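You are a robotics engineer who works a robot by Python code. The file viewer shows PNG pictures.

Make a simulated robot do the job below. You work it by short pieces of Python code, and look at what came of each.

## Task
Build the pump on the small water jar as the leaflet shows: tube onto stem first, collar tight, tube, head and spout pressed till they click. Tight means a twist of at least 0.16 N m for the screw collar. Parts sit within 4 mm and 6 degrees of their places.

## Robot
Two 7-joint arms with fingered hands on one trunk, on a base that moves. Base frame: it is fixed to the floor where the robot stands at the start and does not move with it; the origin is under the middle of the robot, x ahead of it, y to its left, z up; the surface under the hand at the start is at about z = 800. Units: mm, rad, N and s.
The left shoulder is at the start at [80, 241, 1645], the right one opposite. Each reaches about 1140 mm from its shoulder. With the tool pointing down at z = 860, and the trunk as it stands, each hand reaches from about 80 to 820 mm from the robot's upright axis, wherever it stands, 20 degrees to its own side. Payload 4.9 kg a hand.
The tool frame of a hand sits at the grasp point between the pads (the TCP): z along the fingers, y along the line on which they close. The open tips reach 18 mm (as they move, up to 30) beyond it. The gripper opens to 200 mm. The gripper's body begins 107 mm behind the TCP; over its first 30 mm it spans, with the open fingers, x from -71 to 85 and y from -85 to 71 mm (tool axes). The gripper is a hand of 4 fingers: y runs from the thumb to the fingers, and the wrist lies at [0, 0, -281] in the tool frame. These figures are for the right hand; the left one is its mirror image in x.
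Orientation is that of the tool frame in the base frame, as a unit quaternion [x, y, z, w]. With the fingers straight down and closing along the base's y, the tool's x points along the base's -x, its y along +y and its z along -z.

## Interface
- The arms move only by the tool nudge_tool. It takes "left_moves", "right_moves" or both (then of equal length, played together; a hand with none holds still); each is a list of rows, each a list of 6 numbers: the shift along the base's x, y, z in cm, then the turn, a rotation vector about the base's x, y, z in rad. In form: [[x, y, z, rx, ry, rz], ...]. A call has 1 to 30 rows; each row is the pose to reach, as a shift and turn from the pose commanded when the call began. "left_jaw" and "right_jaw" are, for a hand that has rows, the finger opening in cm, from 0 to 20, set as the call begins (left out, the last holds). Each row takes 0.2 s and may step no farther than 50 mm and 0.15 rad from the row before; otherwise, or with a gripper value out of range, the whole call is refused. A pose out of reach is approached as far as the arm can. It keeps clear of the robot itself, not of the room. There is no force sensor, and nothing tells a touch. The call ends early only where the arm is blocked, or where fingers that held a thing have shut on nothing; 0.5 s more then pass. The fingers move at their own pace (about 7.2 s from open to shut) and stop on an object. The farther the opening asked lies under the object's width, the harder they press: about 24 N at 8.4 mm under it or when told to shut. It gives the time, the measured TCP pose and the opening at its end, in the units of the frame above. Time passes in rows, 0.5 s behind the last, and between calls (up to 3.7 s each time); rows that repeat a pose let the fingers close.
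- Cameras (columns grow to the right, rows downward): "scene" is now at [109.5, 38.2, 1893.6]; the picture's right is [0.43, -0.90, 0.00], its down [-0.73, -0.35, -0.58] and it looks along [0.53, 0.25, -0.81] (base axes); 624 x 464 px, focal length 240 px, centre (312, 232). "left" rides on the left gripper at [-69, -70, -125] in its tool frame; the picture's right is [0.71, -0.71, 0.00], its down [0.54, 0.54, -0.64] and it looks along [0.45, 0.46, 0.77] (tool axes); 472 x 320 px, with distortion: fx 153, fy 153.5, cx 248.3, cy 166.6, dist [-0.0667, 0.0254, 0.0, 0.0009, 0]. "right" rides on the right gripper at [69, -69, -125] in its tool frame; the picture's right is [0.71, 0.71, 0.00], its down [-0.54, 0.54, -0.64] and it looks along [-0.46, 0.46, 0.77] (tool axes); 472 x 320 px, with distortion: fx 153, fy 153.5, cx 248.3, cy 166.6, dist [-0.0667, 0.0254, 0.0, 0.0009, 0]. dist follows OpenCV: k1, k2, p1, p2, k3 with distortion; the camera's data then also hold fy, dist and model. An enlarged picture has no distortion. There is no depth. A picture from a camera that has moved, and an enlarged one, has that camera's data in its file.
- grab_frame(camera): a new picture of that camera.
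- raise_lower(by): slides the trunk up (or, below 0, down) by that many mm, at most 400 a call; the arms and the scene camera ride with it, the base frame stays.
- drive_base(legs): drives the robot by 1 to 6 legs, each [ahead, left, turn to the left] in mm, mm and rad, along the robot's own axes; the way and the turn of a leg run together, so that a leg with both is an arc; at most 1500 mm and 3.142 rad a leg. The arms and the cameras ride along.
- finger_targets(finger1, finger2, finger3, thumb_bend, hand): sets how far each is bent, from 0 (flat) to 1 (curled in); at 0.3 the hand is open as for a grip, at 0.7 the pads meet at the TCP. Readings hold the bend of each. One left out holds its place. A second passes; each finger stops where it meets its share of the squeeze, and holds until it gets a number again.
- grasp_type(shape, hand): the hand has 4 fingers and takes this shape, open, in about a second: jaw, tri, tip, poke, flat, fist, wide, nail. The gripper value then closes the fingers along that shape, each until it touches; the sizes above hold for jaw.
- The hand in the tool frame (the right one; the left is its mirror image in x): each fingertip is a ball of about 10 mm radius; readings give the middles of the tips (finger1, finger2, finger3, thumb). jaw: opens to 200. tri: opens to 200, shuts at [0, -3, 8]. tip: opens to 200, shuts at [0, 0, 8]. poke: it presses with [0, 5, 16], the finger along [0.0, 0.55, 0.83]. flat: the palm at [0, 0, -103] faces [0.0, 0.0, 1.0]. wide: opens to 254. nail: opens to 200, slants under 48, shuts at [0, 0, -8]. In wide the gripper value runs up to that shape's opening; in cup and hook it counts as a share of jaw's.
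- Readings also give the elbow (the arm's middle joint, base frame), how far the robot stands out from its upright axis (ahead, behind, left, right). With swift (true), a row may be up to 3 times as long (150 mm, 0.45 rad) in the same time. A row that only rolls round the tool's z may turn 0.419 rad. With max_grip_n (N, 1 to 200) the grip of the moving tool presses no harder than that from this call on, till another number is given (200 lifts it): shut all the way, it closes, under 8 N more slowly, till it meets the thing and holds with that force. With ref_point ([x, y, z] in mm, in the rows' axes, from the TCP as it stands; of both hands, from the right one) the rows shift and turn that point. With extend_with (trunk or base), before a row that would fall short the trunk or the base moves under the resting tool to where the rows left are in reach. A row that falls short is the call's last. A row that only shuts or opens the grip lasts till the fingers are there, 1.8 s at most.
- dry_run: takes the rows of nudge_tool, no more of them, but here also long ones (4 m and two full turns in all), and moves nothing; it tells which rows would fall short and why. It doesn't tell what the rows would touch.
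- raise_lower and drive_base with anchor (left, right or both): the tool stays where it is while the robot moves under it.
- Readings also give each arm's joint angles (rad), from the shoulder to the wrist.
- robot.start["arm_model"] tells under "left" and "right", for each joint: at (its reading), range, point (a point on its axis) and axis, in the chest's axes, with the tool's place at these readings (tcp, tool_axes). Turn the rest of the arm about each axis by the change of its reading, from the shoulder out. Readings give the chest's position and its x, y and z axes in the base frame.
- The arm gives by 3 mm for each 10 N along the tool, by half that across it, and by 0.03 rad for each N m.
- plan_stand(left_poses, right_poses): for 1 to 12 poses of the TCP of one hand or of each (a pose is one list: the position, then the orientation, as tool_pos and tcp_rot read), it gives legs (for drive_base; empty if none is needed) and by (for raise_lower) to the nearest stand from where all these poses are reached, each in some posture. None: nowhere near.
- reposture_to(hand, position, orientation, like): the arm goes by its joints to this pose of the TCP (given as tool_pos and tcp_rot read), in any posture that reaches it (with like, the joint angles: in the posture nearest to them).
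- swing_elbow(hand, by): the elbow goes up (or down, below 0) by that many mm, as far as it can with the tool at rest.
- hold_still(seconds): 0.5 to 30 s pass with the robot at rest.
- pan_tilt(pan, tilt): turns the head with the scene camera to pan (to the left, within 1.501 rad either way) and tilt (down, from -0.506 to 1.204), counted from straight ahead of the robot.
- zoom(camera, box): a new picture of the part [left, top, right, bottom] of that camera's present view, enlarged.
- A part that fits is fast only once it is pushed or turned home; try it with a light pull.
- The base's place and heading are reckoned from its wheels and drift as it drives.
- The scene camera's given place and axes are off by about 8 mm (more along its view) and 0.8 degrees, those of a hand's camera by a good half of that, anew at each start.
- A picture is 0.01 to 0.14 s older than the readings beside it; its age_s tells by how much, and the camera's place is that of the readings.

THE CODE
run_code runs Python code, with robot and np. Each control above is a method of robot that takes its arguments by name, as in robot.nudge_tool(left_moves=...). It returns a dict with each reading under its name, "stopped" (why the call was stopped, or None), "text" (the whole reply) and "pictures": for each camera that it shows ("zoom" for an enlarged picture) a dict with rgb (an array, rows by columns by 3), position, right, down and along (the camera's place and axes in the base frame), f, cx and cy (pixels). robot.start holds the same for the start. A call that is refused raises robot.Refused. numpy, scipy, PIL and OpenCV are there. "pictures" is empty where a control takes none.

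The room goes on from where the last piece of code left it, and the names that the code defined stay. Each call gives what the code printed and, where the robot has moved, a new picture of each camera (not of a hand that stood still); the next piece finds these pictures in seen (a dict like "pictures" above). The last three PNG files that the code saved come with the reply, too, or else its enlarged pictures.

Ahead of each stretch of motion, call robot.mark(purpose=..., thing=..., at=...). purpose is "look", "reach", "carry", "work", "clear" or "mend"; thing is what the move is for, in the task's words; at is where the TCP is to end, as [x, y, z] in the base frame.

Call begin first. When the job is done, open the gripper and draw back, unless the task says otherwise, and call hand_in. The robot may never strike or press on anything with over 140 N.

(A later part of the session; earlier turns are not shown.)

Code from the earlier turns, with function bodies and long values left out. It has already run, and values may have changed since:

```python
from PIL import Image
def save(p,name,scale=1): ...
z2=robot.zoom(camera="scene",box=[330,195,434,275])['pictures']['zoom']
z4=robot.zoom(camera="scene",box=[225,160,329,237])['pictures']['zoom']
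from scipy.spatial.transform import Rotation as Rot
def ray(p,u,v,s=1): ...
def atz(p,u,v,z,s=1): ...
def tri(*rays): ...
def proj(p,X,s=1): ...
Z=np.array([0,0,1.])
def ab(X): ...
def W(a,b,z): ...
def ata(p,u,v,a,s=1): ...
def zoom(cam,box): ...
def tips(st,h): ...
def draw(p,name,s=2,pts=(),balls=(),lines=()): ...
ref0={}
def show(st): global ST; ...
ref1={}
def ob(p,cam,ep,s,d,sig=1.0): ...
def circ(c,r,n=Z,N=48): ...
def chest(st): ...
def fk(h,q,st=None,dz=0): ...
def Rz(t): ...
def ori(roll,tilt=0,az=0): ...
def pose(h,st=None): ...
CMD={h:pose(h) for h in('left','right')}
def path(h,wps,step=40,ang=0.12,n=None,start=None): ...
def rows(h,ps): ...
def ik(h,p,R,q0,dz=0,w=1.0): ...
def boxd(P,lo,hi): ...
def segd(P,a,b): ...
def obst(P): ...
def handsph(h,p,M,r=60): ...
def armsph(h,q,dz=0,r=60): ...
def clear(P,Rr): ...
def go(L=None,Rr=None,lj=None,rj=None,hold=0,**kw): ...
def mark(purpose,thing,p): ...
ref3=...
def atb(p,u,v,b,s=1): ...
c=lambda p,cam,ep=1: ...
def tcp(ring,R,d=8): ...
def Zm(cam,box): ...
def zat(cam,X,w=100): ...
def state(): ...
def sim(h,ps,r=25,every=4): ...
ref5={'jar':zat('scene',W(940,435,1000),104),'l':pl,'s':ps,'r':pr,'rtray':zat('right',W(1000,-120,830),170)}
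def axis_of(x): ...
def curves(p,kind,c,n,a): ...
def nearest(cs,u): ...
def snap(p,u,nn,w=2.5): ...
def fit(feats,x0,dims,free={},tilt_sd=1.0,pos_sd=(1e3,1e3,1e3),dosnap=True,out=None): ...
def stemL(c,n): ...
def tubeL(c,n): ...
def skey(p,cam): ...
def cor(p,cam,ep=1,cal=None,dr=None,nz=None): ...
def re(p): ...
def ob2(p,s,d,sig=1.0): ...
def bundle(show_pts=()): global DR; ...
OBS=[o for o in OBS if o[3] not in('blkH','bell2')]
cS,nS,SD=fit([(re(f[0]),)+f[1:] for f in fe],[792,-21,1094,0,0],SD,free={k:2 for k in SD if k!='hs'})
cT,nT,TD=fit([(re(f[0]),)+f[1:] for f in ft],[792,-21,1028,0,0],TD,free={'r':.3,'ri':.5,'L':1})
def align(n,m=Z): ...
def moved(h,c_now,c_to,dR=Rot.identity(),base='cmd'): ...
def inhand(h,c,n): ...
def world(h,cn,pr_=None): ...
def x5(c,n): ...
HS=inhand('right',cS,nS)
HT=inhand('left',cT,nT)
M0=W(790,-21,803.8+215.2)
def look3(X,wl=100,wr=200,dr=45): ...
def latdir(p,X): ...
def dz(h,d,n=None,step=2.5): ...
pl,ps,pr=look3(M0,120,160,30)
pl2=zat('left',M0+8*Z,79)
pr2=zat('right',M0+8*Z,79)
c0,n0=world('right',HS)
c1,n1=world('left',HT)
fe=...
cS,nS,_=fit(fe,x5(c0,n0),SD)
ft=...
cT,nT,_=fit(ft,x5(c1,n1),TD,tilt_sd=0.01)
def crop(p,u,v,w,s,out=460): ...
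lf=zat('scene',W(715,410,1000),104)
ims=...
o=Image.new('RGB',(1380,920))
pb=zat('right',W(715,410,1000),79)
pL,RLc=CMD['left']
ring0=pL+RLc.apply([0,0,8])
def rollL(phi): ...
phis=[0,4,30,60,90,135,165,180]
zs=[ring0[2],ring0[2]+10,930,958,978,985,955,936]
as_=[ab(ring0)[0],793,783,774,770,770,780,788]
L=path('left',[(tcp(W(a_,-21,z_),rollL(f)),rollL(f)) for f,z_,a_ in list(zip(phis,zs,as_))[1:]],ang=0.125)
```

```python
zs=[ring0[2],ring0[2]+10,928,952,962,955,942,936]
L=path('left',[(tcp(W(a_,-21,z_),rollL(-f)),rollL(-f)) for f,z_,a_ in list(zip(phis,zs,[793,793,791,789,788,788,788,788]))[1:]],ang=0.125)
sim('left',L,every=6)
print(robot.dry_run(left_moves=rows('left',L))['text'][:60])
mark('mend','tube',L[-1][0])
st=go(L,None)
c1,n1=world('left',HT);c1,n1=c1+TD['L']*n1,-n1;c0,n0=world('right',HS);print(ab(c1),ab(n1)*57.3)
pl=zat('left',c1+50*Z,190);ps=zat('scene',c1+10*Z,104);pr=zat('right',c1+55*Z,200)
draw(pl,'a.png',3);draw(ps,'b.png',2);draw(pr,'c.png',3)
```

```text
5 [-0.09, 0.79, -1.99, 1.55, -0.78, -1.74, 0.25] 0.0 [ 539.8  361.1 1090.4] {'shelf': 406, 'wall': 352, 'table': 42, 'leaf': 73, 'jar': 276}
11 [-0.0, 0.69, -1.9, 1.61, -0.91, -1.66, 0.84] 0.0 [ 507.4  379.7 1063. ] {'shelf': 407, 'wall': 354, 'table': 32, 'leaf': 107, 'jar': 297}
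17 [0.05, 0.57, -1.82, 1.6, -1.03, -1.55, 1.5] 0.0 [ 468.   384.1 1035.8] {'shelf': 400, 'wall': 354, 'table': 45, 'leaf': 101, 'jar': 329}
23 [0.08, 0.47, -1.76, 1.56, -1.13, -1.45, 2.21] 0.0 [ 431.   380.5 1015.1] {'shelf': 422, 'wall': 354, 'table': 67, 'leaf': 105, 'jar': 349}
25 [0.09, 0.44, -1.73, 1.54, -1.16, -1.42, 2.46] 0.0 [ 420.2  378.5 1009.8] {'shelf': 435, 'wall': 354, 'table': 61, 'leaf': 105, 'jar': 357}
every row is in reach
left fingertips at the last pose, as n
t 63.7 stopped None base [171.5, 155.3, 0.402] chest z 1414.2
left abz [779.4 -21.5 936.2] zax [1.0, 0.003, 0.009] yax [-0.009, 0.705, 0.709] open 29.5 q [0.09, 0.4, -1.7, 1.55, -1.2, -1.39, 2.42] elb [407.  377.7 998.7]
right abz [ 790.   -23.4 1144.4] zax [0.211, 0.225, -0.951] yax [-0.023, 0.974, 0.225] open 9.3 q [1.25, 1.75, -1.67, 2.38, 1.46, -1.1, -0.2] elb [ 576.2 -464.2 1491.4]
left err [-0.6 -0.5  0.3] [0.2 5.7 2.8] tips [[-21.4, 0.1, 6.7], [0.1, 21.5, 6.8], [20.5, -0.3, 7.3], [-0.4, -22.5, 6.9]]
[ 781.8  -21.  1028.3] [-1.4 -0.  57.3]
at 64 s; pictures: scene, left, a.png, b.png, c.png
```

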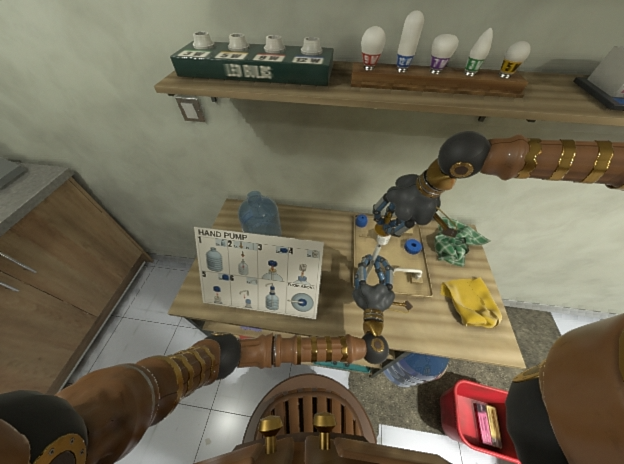

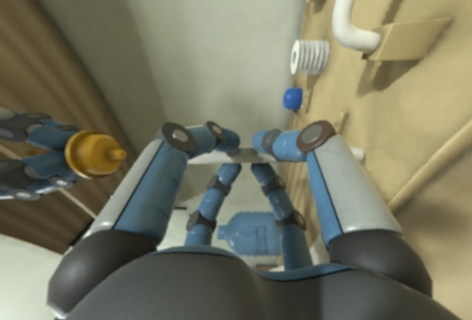

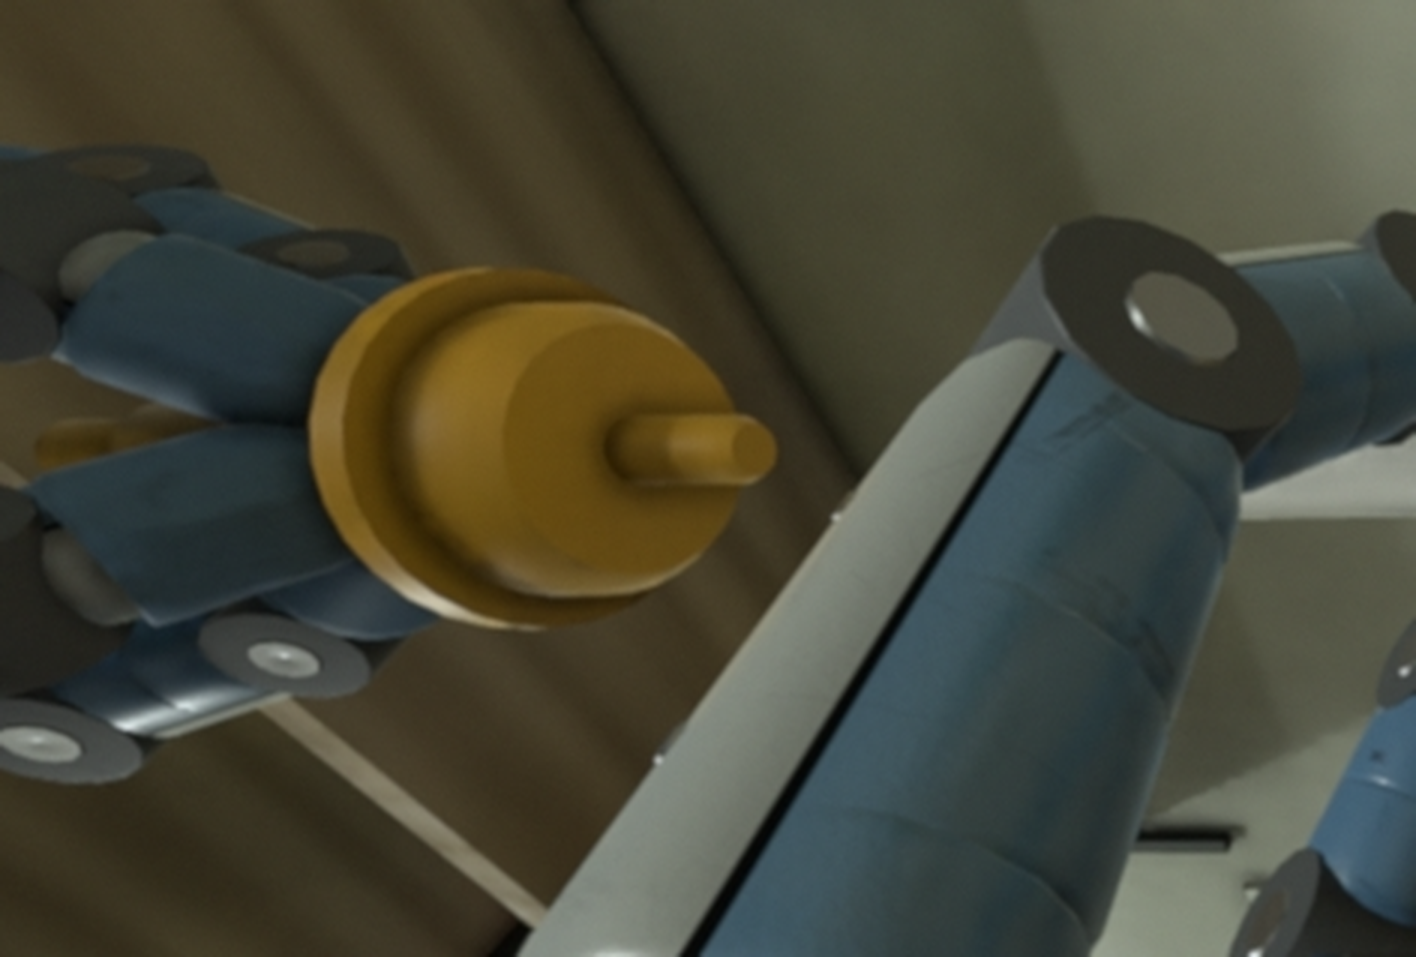

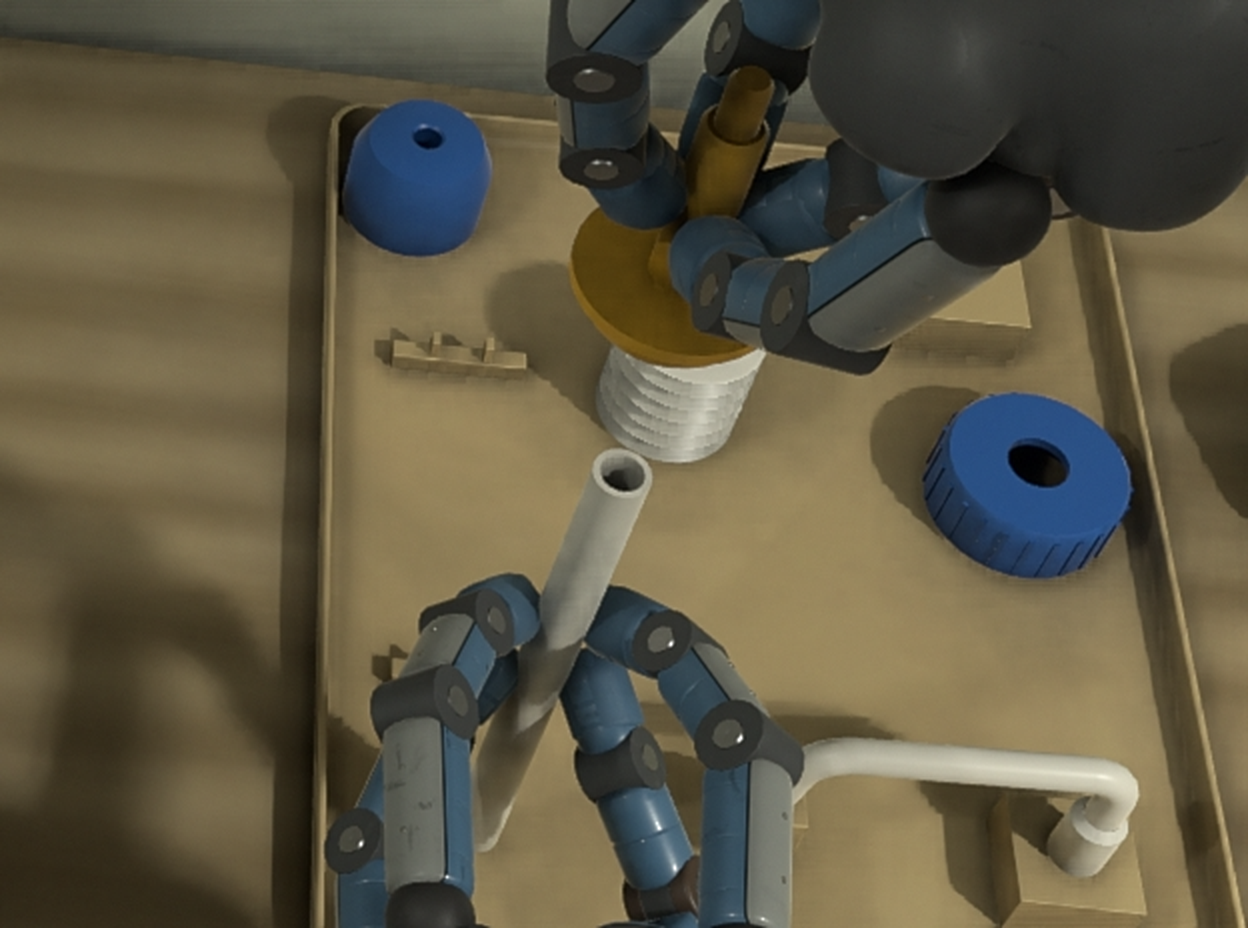

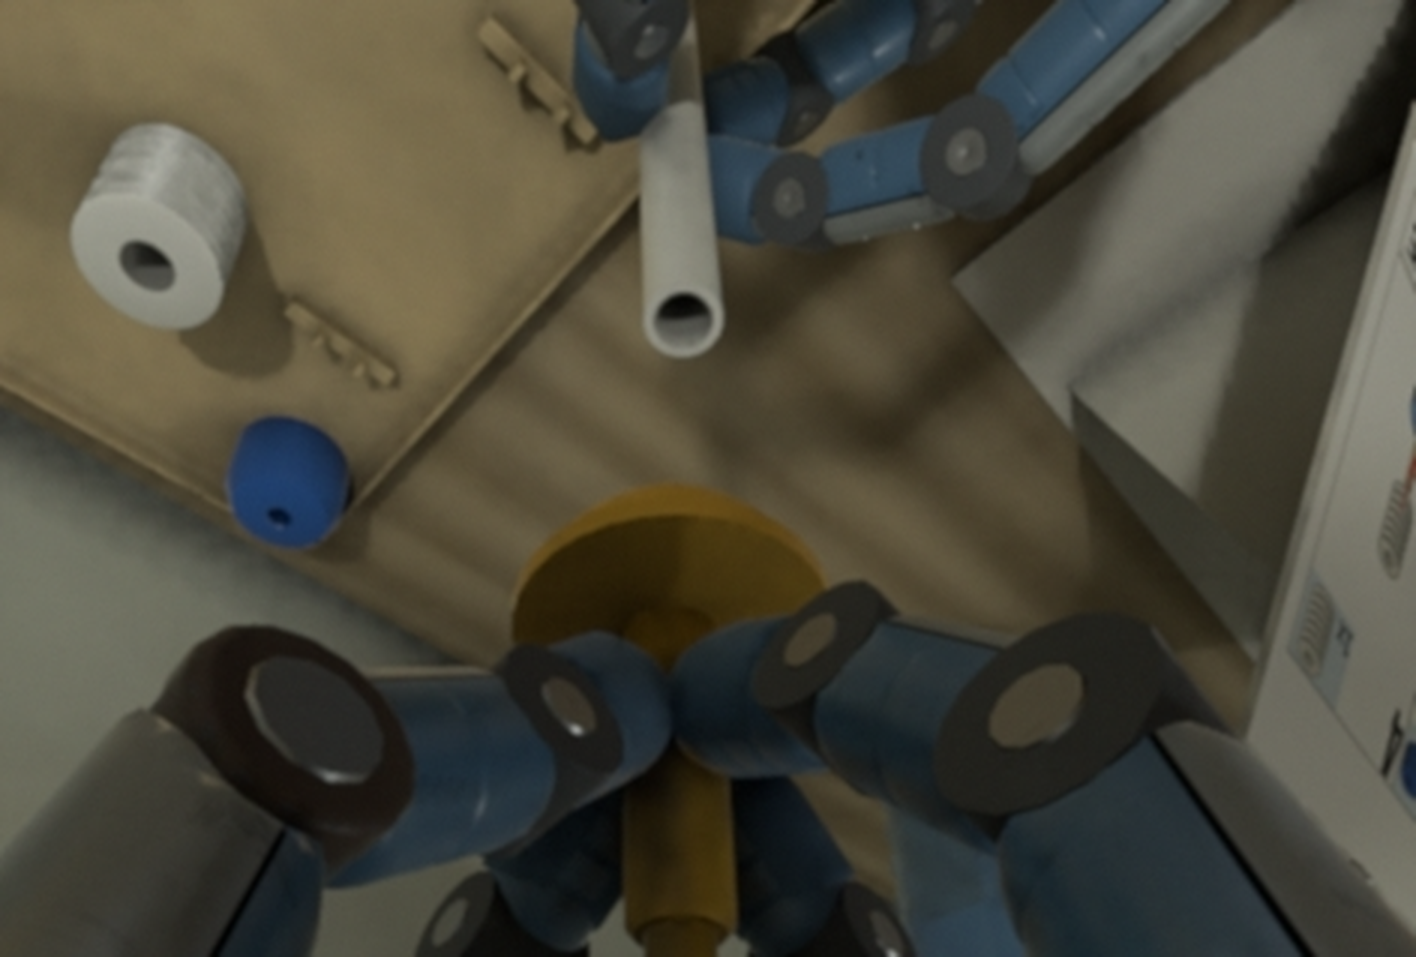

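```python
ref6={'ljar':zat('left',W(950,440,940),79),'ltray':zat('left',W(1000,-50,830),120),'sjar':zat('scene',W(950,440,980),104),'lsp':zat('left',W(803,-113,850),140),'lbot':zat('left',W(788,-21,830),100),'l':pl,'s':ps,'r':pr}
ob2(pr,3,{'head':(279,517),'bell3':(147,266),'leafBack':(953,280),'mouth6':(683,320)})
ob2(ps,2,{'head':(428,137),'collar':(1038,463),'mouth6':(622,473)})
OBS=[o for o in OBS if o[3]!='bell3']
bundle(('mouth6',));pl,ps,pr=re(pl),re(ps),re(pr)
fe=[(pl,3,'c',['hb','rt'],[(778,450),(768,425),(766,476),(732,450)]),(pl,3,'s',['rb',-34,-10],[(660,415),(710,414),(660,486),(710,485)]),
(pl,3,'c',['hp','Rp'],[(503,445),(525,365),(540,540),(620,575),(715,375),(715,540)]),
(pl,3,'c',['tf','Rf'],[(344,430),(380,335),(385,550),(500,268),(580,281),(540,630),(610,614)]),
(pl,3,'c',[0,'Rf'],[(310,430),(335,345),(335,530)]),
(pr,3,'c',['tf','Rf'],[(670,483),(595,502),(750,503),(535,555),(805,548)]),
(pr,3,'c',[0,'Rf'],[(670,515),(595,531),(750,533)]),
(pr,3,'s',['rs',20,60],[(622,830),(626,905),(733,830),(737,905)]),
(ps,2,'p',['ht'],[(750,86)]),(ps,2,'c',['tf','Rf'],[(570,270),(588,315),(635,355),(690,366),(735,360)]),(ps,2,'c',[0,'Rf'],[(588,217)])]
cS,nS,_=fit(fe,x5(c0,n0),SD)
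ft=[(pl,3,'s',['r',-130,-50],[(1280,520),(1390,518)]),
(pr,3,'p',[0],[(683,320)]),(pr,3,'c',[0,'r'],[(683,357),(655,346),(712,346)]),(pr,3,'s',['r',-200,2],[(643,290),(722,290),(641,170),(712,170),(697,40)]),
(ps,2,'p',[0],[(622,473)]),(ps,2,'s',['r',-217,2],[(575,512),(630,540),(548,578),(612,582),(490,725),(535,755),(510,812)]),(ps,2,'c',['L','r'],[(482,852),(494,846)])]
cT,nT,_=fit(ft,x5(c1,n1),TD,tilt_sd=0.03)
print('barb',ab(cS+SD['hb']*nS))
draw(ref6['ljar'],'a.png',2.5);draw(ref6['sjar'],'b.png',2);draw(ref6['ltray'],'c.png',2)
```

```text
scene [ 2.6 -0.5 -0.7 -7.2  7.  -0.7] +- [1.7 1.5 1.7 1.7 1.9 1.6]
right [-0.4 -2.4  7.2 -1.3 -0.6 -1.8] +- [0.6 0.6 0.8 2.  2.2 2.1]
left [ 2.9  2.9  3.8  3.1 -1.5 -0.8] +- [0.7 0.7 0.9 2.4 2.4 2.2]
mouth6 [ 784.5  -22.5 1030.4] +- [0.8 0.6 1.3]
rms 0.51 state rms 0.38 []
c [790.89, -20.04, 1109.67] tilt deg [0.73, 0.29] sd [0.1, 0.08, 0.2] [0.33, 0.26] rms px 0.97 {}
c [783.93, -22.87, 1032.35] tilt deg [-0.98, -0.34] sd [0.26, 0.22, 0.53] [0.15, 0.14] rms px 4.34 {}
barb [ 790.4  -20.2 1075.3]
at 64 s; pictures: a.png, b.png, c.png
```

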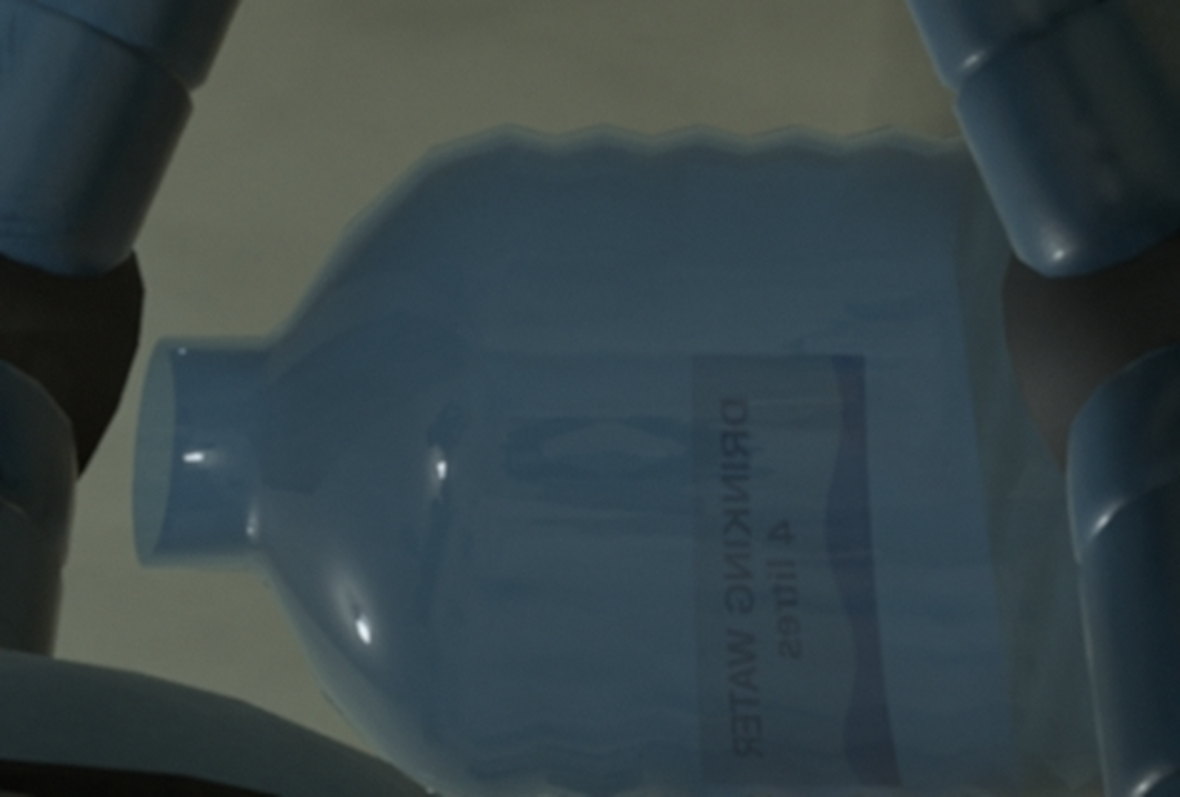

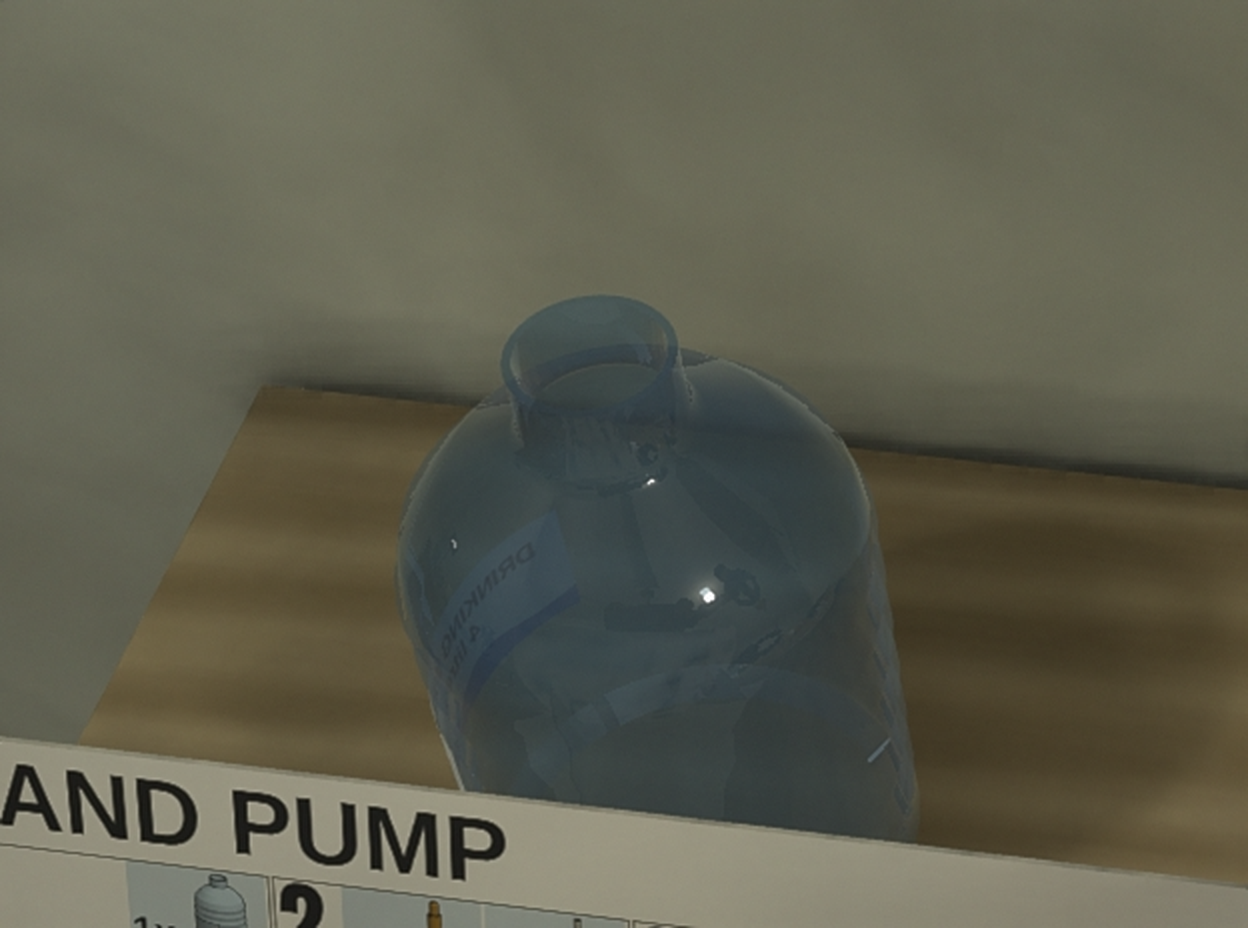

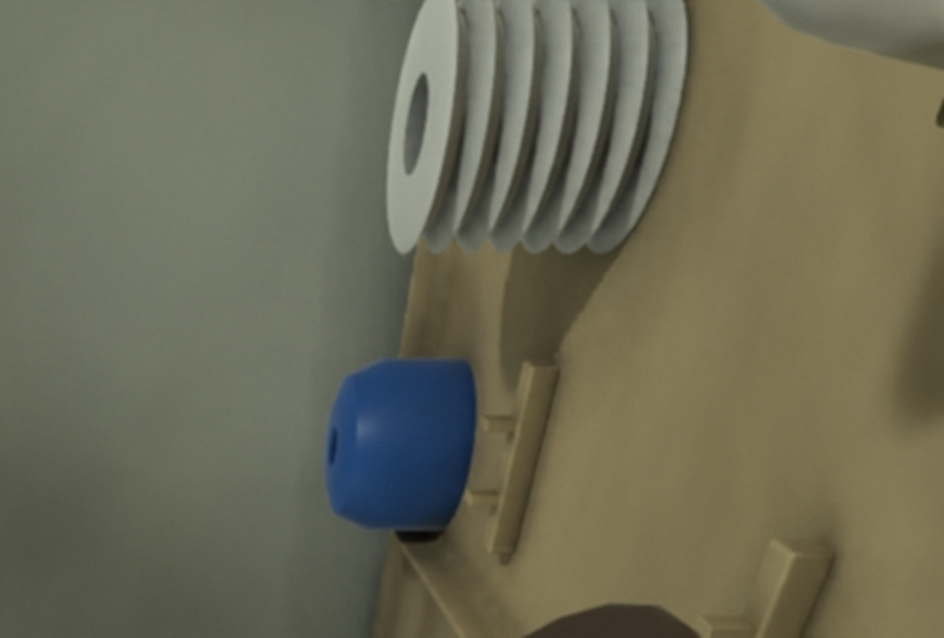

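```python
ob2(ref6['ljar'],2.5,{'jar':(155,452)},1.5);ob2(ref6['sjar'],2,{'jar':(591,356)});ob2(ref6['ltray'],2,{'head':(332,446),'bell2':(417,123)})
ob2(ref5['rtray'],3,{'bell2':(818,550)});ob2(ref6['r'],3,{'bell2':(147,266)});ob(z4,'scene',0,2,{'jar':(540,294)},1.5)
bundle(('mouth6','jar','bell2','head','collar','shB'));pl,ps,pr=re(pl),re(ps),re(pr)
cS,nS,_=fit([(re(f[0]),)+f[1:] for f in fe],x5(c0,n0),SD)
ft[0]=(pl,3,'s',['r',-130,0],[(1280,520),(1390,518)])
cT,nT,_=fit([(re(f[0]),)+f[1:] for f in ft[:-1]],x5(c1,n1),TD,tilt_sd=0.03)
print('barb',ab(cS+SD['hb']*nS))
draw(re(ref6['lbot']),'a.png',1.5,lines=tubeL(cT,nT))
```

```text
scene [ 2.3  0.  -0.3 -6.7  7.7 -0.9] +- [1.6 1.4 1.5 1.5 1.6 1.5]
right [-0.4 -2.5  7.  -1.6 -1.1 -2.3] +- [0.6 0.6 0.8 1.8 2.  2. ]
left [ 2.7  2.9  4.3  2.8 -0.2  0.5] +- [0.7 0.7 0.7 2.1 2.2 1.8]
bell2 [983.3 -93.4 853.3] +- [1.3 0.5 0.8]
collar [ 957.1 -218.9  829.3] +- [0.8 0.5 0.8]
head [1068.3    1.7  844.5] +- [1.1 0.5 0.7]
jar [ 928.5  430.6 1050.7] +- [1.2 1.2 1.4]
mouth6 [ 784.5  -22.7 1030.4] +- [0.8 0.5 1.2]
shB [ 897.9  605.5 1407. ] +- [2.6 2.9 2.4]
rms 0.51 state rms 0.4 []
c [791.36, -19.81, 1109.11] tilt deg [0.42, -0.05] sd [0.09, 0.08, 0.16] [0.26, 0.2] rms px 0.90 {}
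c [784.23, -22.75, 1031.26] tilt deg [-0.96, -0.21] sd [0.31, 0.2, 0.52] [0.3, 0.14] rms px 0.73 {}
barb [ 791.1  -19.8 1074.7]
at 64 s; pictures: a.png
```

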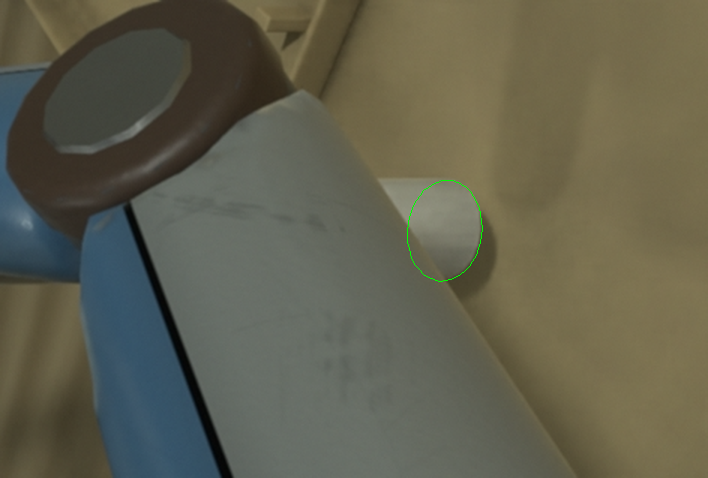

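```python
HS=inhand('right',cS,nS);HT=inhand('left',cT,nT)
M0=W(788,-22,1019.2)
L=path('left',[moved('left',cT,M0,align(nT),'meas')],n=7)
Rr=path('right',[moved('right',cS+SD['hb']*nS,M0+13*Z,align(nS),'cmd')],n=7)
mark('carry','stem onto tube',Rr[-1][0])
st=go(L,Rr,hold=1)
pl=zat('left',M0+10*Z,190);ps=zat('scene',M0+10*Z,104);pr=zat('right',M0+50*Z,170)
c0,n0=world('right',HS);c1,n1=world('left',HT);print(ab(c0+SD['hb']*n0),ab(c1))
draw(pl,'a.png',2);draw(ps,'b.png',2);draw(pr,'c.png',2)
```

```text
t 65.4 stopped None base [171.5, 155.3, 0.402] chest z 1414.1
left abz [783.3 -19.9 925.2] zax [1.0, 0.003, -0.007] yax [0.002, 0.71, 0.704] open 29.5 q [0.09, 0.39, -1.69, 1.54, -1.19, -1.38, 2.44] elb [402.8 382.7 999.8]
right abz [ 786.9  -24.9 1102.1] zax [0.218, 0.228, -0.949] yax [-0.024, 0.973, 0.228] open 9.3 q [1.25, 1.7, -1.76, 2.39, 1.33, -1.08, -0.17] elb [ 583.1 -468.5 1463.5]
left err [1.7 1.2 1. ] [-3.7 -0.7  0.3] tips [[-21.4, 0.1, 6.7], [0.1, 21.5, 6.8], [21.0, -0.6, 5.8], [-0.4, -22.5, 6.9]]
right err [-0.9  1.6  1.3] [0.5 5.1 2.7] tips [[14.1, 1.3, 7.4], [0.3, 17.9, 8.9], [-14.1, 0.0, 6.1], [-0.1, -11.0, 7.9]]
[ 788.5  -21.1 1032.5] [ 789.6  -20.5 1020.2]
at 65 s; pictures: scene, right, left, a.png, b.png, c.png
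```

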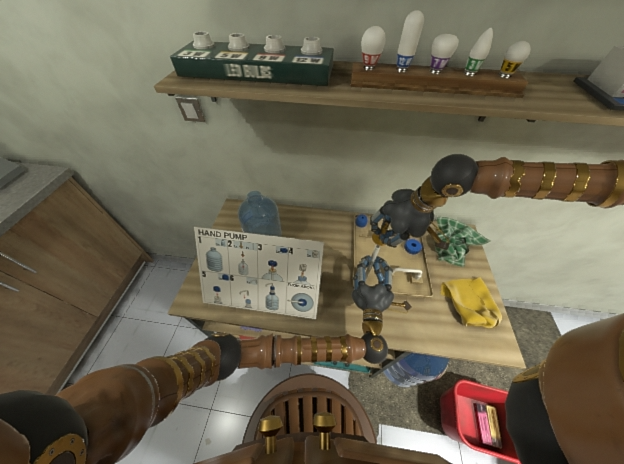

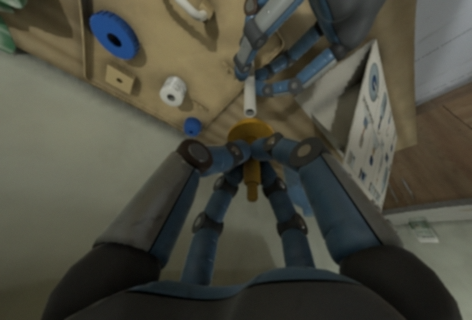

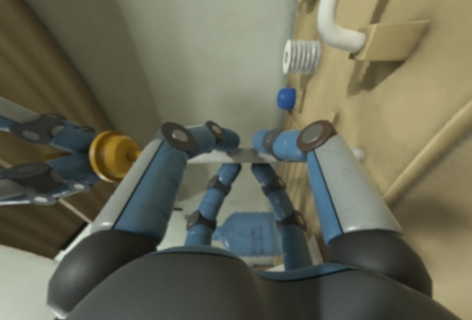

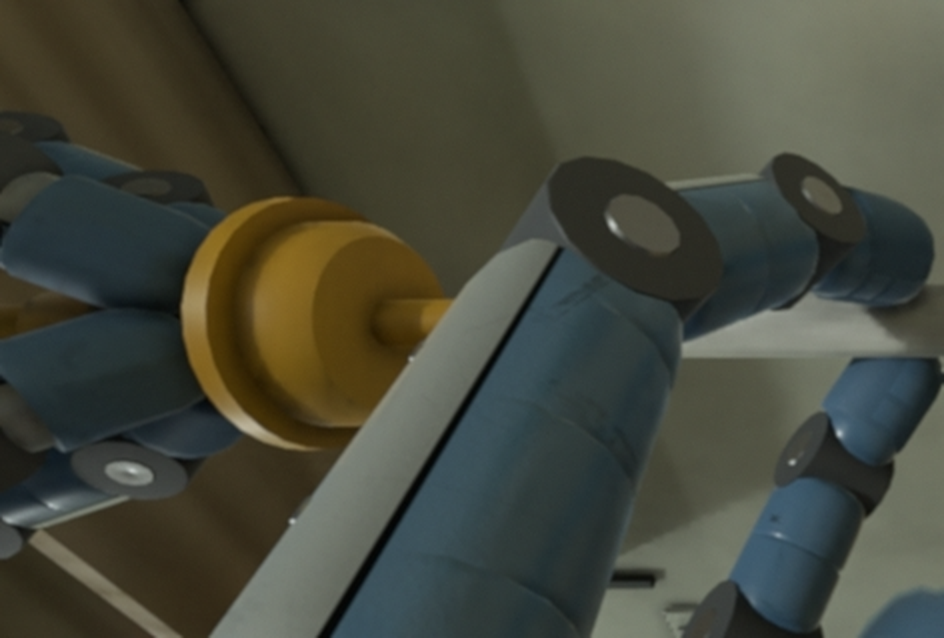

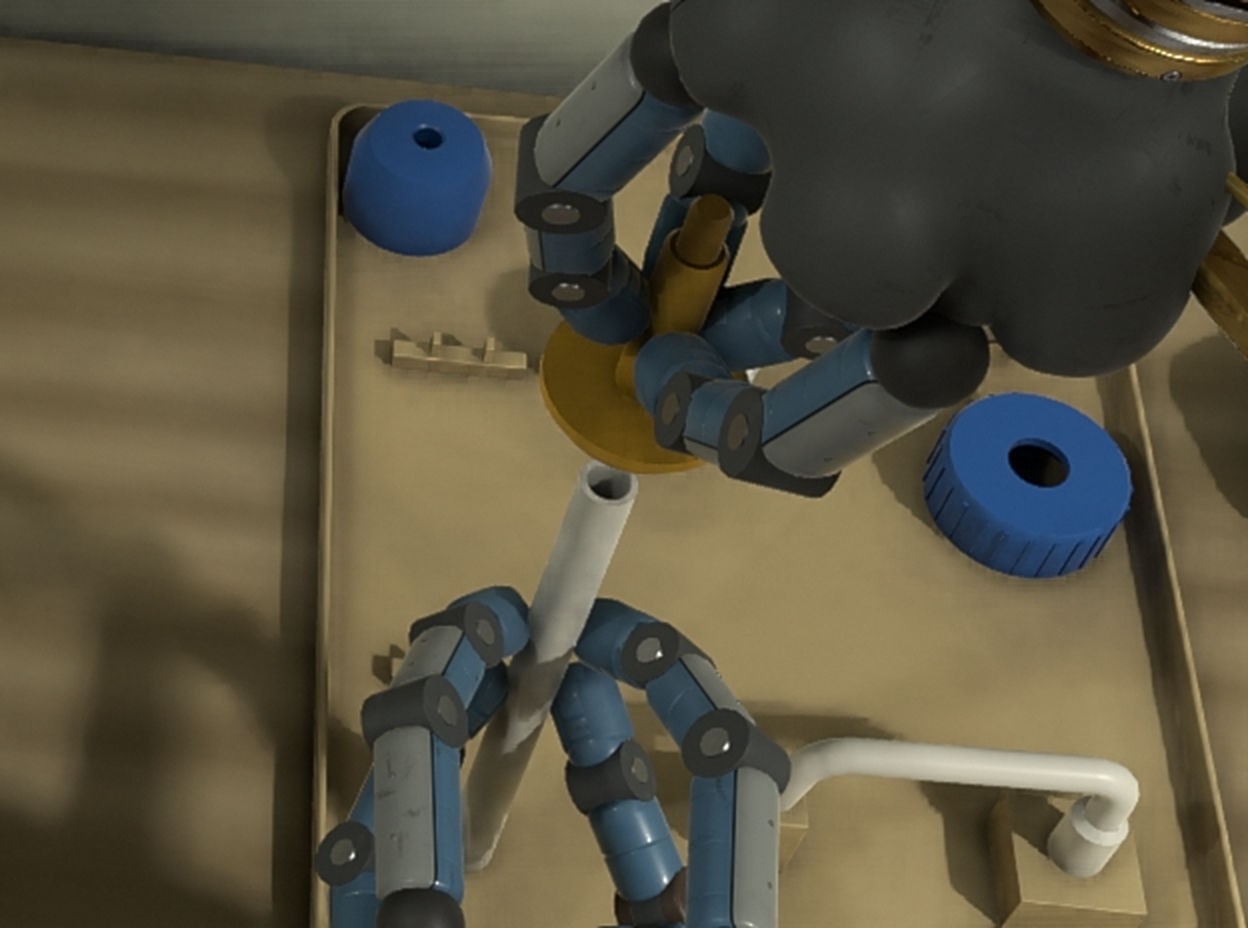

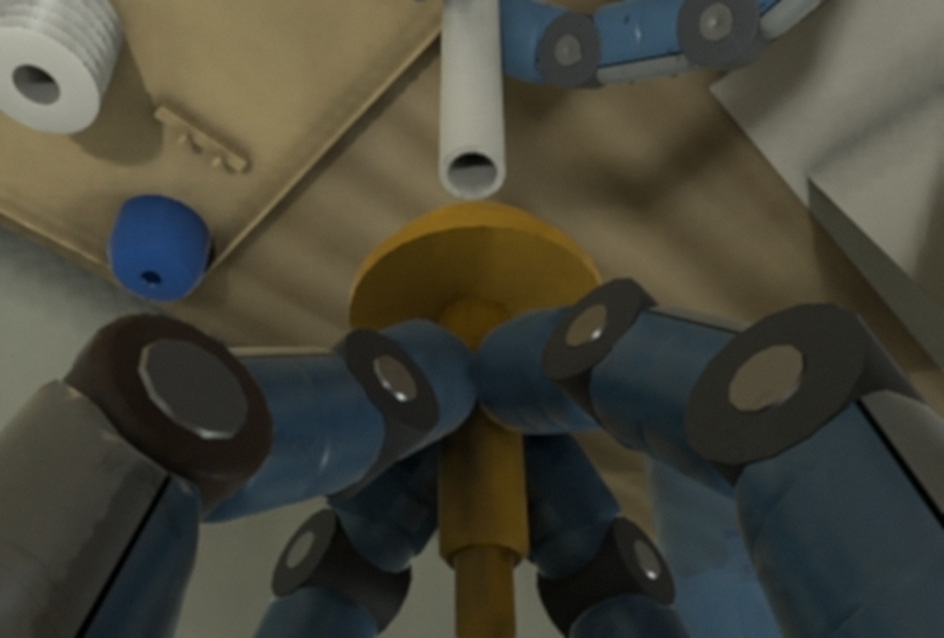

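```python
import io,contextlib
def fit1(feats,c,n,D,sd=3,**kw):
    with contextlib.redirect_stdout(io.StringIO()) as o: r=fit(feats,x5(c,n),D,tilt_sd=0.002,pos_sd=(sd,sd,sd),**kw)
    return r[0],o.getvalue().split('rms')[1][:9]
def relsolve(items,prior):
    "items: (picture, X, offset seen in that picture)"
    Am=[];b=[]
    for p,X,d in items:
        v=X-p['position'];v/=np.linalg.norm(v);e=latdir(p,X);u=np.cross(v,e)
        print(p['cam'],'lat',ab(e),round(d@e,2),'vert',ab(u),round(d@u,2));Am+=[e/.25,u/.6];b+=[d@e/.25,d@u/.6]
    x=np.linalg.lstsq(np.r_[Am,np.eye(3)/2],np.r_[b,prior/2],rcond=None)[0];print('offset',ab(x),'prior',ab(prior));return x
it=[]
for p,fs,ft in[(pl,[(pl,2,'s',['rb',-34,-10],[(410,299),(435,299),(405,346)]),(pl,2,'c',['tf','Rf'],[(206,310),(235,235),(240,400),(295,197),(310,450)]),(pl,2,'c',[0,'Rf'],[(181,310),(196,255),(200,385)])],[(pl,2,'s',['r',-130,0],[(720,358),(820,358),(935,285)])]),
 (ps,[(ps,2,'c',['tf','Rf'],[(541,385),(560,425),(600,460),(660,473),(690,469)]),(ps,2,'c',[0,'Rf'],[(555,330)])],[(ps,2,'p',[0],[(608,483)]),(ps,2,'s',['r',-217,2],[(565,518),(620,540),(545,570),(603,582)])]),
 (pr,[(pr,2,'c',['tf','Rf'],[(478,200),(420,215),(535,215),(365,260),(588,258)]),(pr,2,'c',[0,'Rf'],[(478,226),(420,238),(535,238)])],[(pr,2,'p',[0],[(472,173)]),(pr,2,'s',['r',-200,2],[(440,150),(505,150),(441,60),(503,90)])])]:
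    a_,e1=fit1(fs,c0,n0,SD);b_,e2=fit1(ft,c1,n1,TD);print(e1,e2,ab(a_-c0),ab(b_-c1));it.append((p,M0,a_+SD['hb']*n0-b_))
off=relsolve(it,c0+SD['hb']*n0-c1)
```

```text
px 0.34   px 0.18  [-0.1 -0.  -1.1] [-1.4 -0.6  0. ]
 px 0.78   px 0.23  [0.3 0.7 0.1] [-1.3 -0.5 -0.2]
 px 1.29   px 0.20  [ 1.4  2.3 -1.3] [-0.8 -0.1  0.3]
left lat [ 0.6 -0.8  0. ] 0.05 vert [ 0.4  0.3 -0.9] -9.5
scene lat [-0.3 -1.   0. ] -0.69 vert [-0.8  0.2 -0.6] -7.81
right lat [ 0.7 -0.7  0. ] -0.49 vert [-0.5 -0.6 -0.6] -8.34
offset [ 0.4  0.6 12.1] prior [-1.1 -0.6 12.3]
at 65 s; pictures: none, as the robot has not moved
```

```python
p,R=CMD['right'];dxy=-W(0.2,0.6,0)
mark('work','stem into tube',p-34*Z)
st=go(None,[(p+dxy-k*Z,R) for k in(4,8,10.5,12.5,14.5,16.5,19)])
if (pose('right')[0]-CMD['right'][0])[2]<4.5:
    st=go(None,dz('right',-14,step=2.5))
pl=zat('left',M0+10*Z,190);pr=zat('right',M0+30*Z,170)
draw(pl,'a.png',2);draw(pr,'c.png',2)
```

```text
t 67.1 stopped None base [171.5, 155.3, 0.402] chest z 1414.1
left abz [783.2 -20.  925.2] zax [1.0, 0.003, -0.007] yax [0.002, 0.71, 0.704] open 29.5 q [0.09, 0.39, -1.69, 1.54, -1.19, -1.38, 2.44] elb [402.8 382.7 999.8]
right abz [ 787.1  -26.9 1081.3] zax [0.218, 0.228, -0.949] yax [-0.024, 0.973, 0.228] open 9.1 q [1.24, 1.67, -1.8, 2.38, 1.28, -1.07, -0.17] elb [ 588.8 -467.8 1449.3]
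right err [-0.5  0.2 -0.5] [0.5 5.1 2.7] tips [[14.1, 1.3, 7.4], [0.3, 17.9, 8.9], [-14.1, 0.0, 6.1], [-0.1, -11.0, 7.9]]
t 68.8 stopped None base [171.5, 155.3, 0.402] chest z 1416.7
left abz [783.2 -19.9 924.8] zax [1.0, 0.005, -0.009] yax [0.003, 0.71, 0.704] open 29.5 q [0.09, 0.39, -1.69, 1.52, -1.19, -1.38, 2.45] elb [ 404.3  377.5 1006.2]
right abz [ 787.9  -26.8 1068. ] zax [0.218, 0.23, -0.949] yax [-0.025, 0.973, 0.23] open 9.1 q [1.24, 1.65, -1.84, 2.37, 1.25, -1.06, -0.16] elb [ 588.3 -467.8 1441. ]
right err [0.3 0.4 0.2] [2.5 4.9 2.9] tips [[14.1, 1.3, 7.4], [0.3, 17.9, 8.9], [-14.1, 0.0, 6.1], [-0.1, -11.0, 7.9]]
at 69 s; pictures: scene, right, a.png, c.png
```

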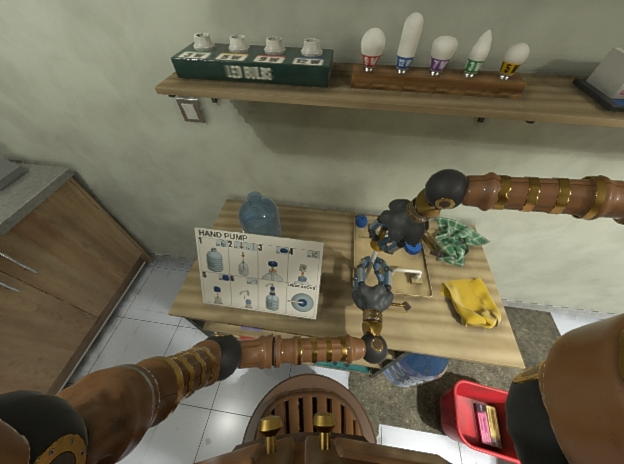

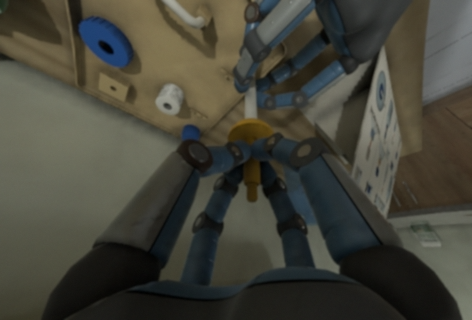

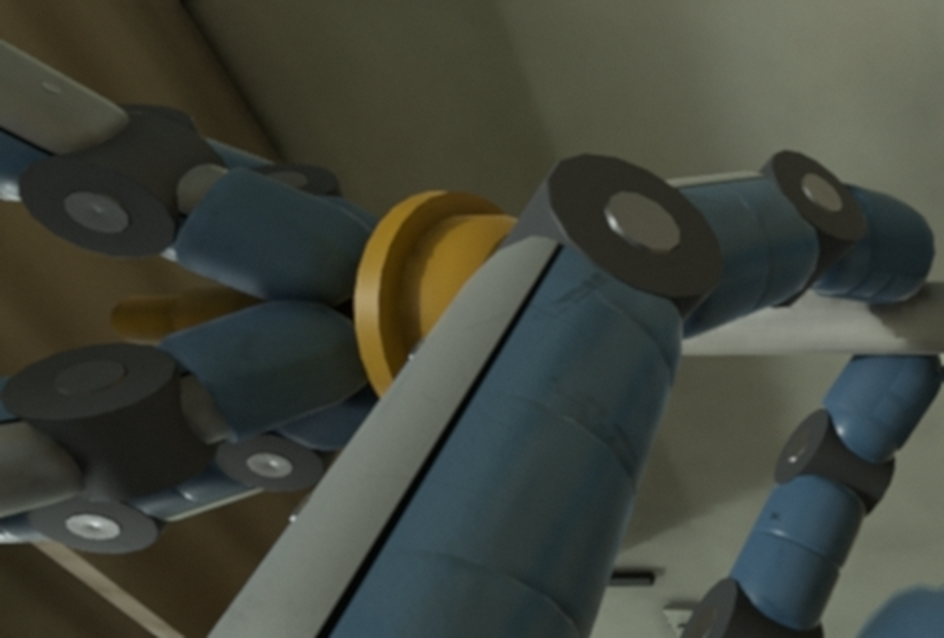

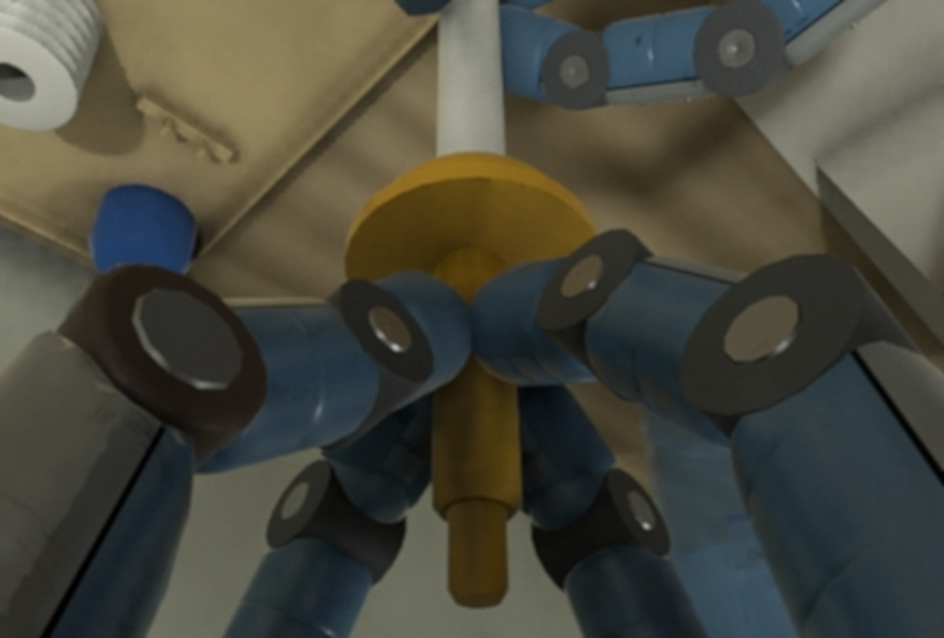

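```python
mark('work','stem into tube',CMD['right'][0]-9*Z)
st=go(None,dz('right',-9,step=2.5))
pl=zat('left',W(788,-21,960),300);pr=zat('right',M0+30*Z,170);plb=zat('left',W(788,-21,830),100)
c0,n0=world('right',HS);c1,n1=world('left',HT);print(ab(c0+SD['hp']*n0),ab(c1))
draw(pl,'a.png',2,lines=stemL(c0,n0)+tubeL(c1,n1));draw(pr,'c.png',2);draw(plb,'b.png',1.5,lines=tubeL(c1,n1))
```

```text
t 69.9 stopped None base [171.5, 155.3, 0.402] chest z 1418.1
left abz [782.9 -19.7 925. ] zax [1.0, 0.002, -0.007] yax [0.003, 0.709, 0.705] open 28.4 q [0.08, 0.39, -1.69, 1.52, -1.19, -1.38, 2.45] elb [ 404.   375.5 1001.5]
right abz [ 788.1  -26.  1068.9] zax [0.222, 0.234, -0.947] yax [-0.028, 0.972, 0.233] open 9.1 q [1.24, 1.65, -1.84, 2.37, 1.24, -1.05, -0.17] elb [ 586.7 -467.  1441.5]
right err [ 0.5  1.1 10.1] [5.8 0.3 4.7] tips [[14.6, 1.1, 6.9], [0.3, 19.1, 8.4], [-13.8, 1.4, 7.2], [-0.2, -10.8, 7.6]]
[ 790.   -21.9 1017.1] [ 789.3  -20.4 1020. ]
at 70 s; pictures: scene, a.png, c.png, b.png
```

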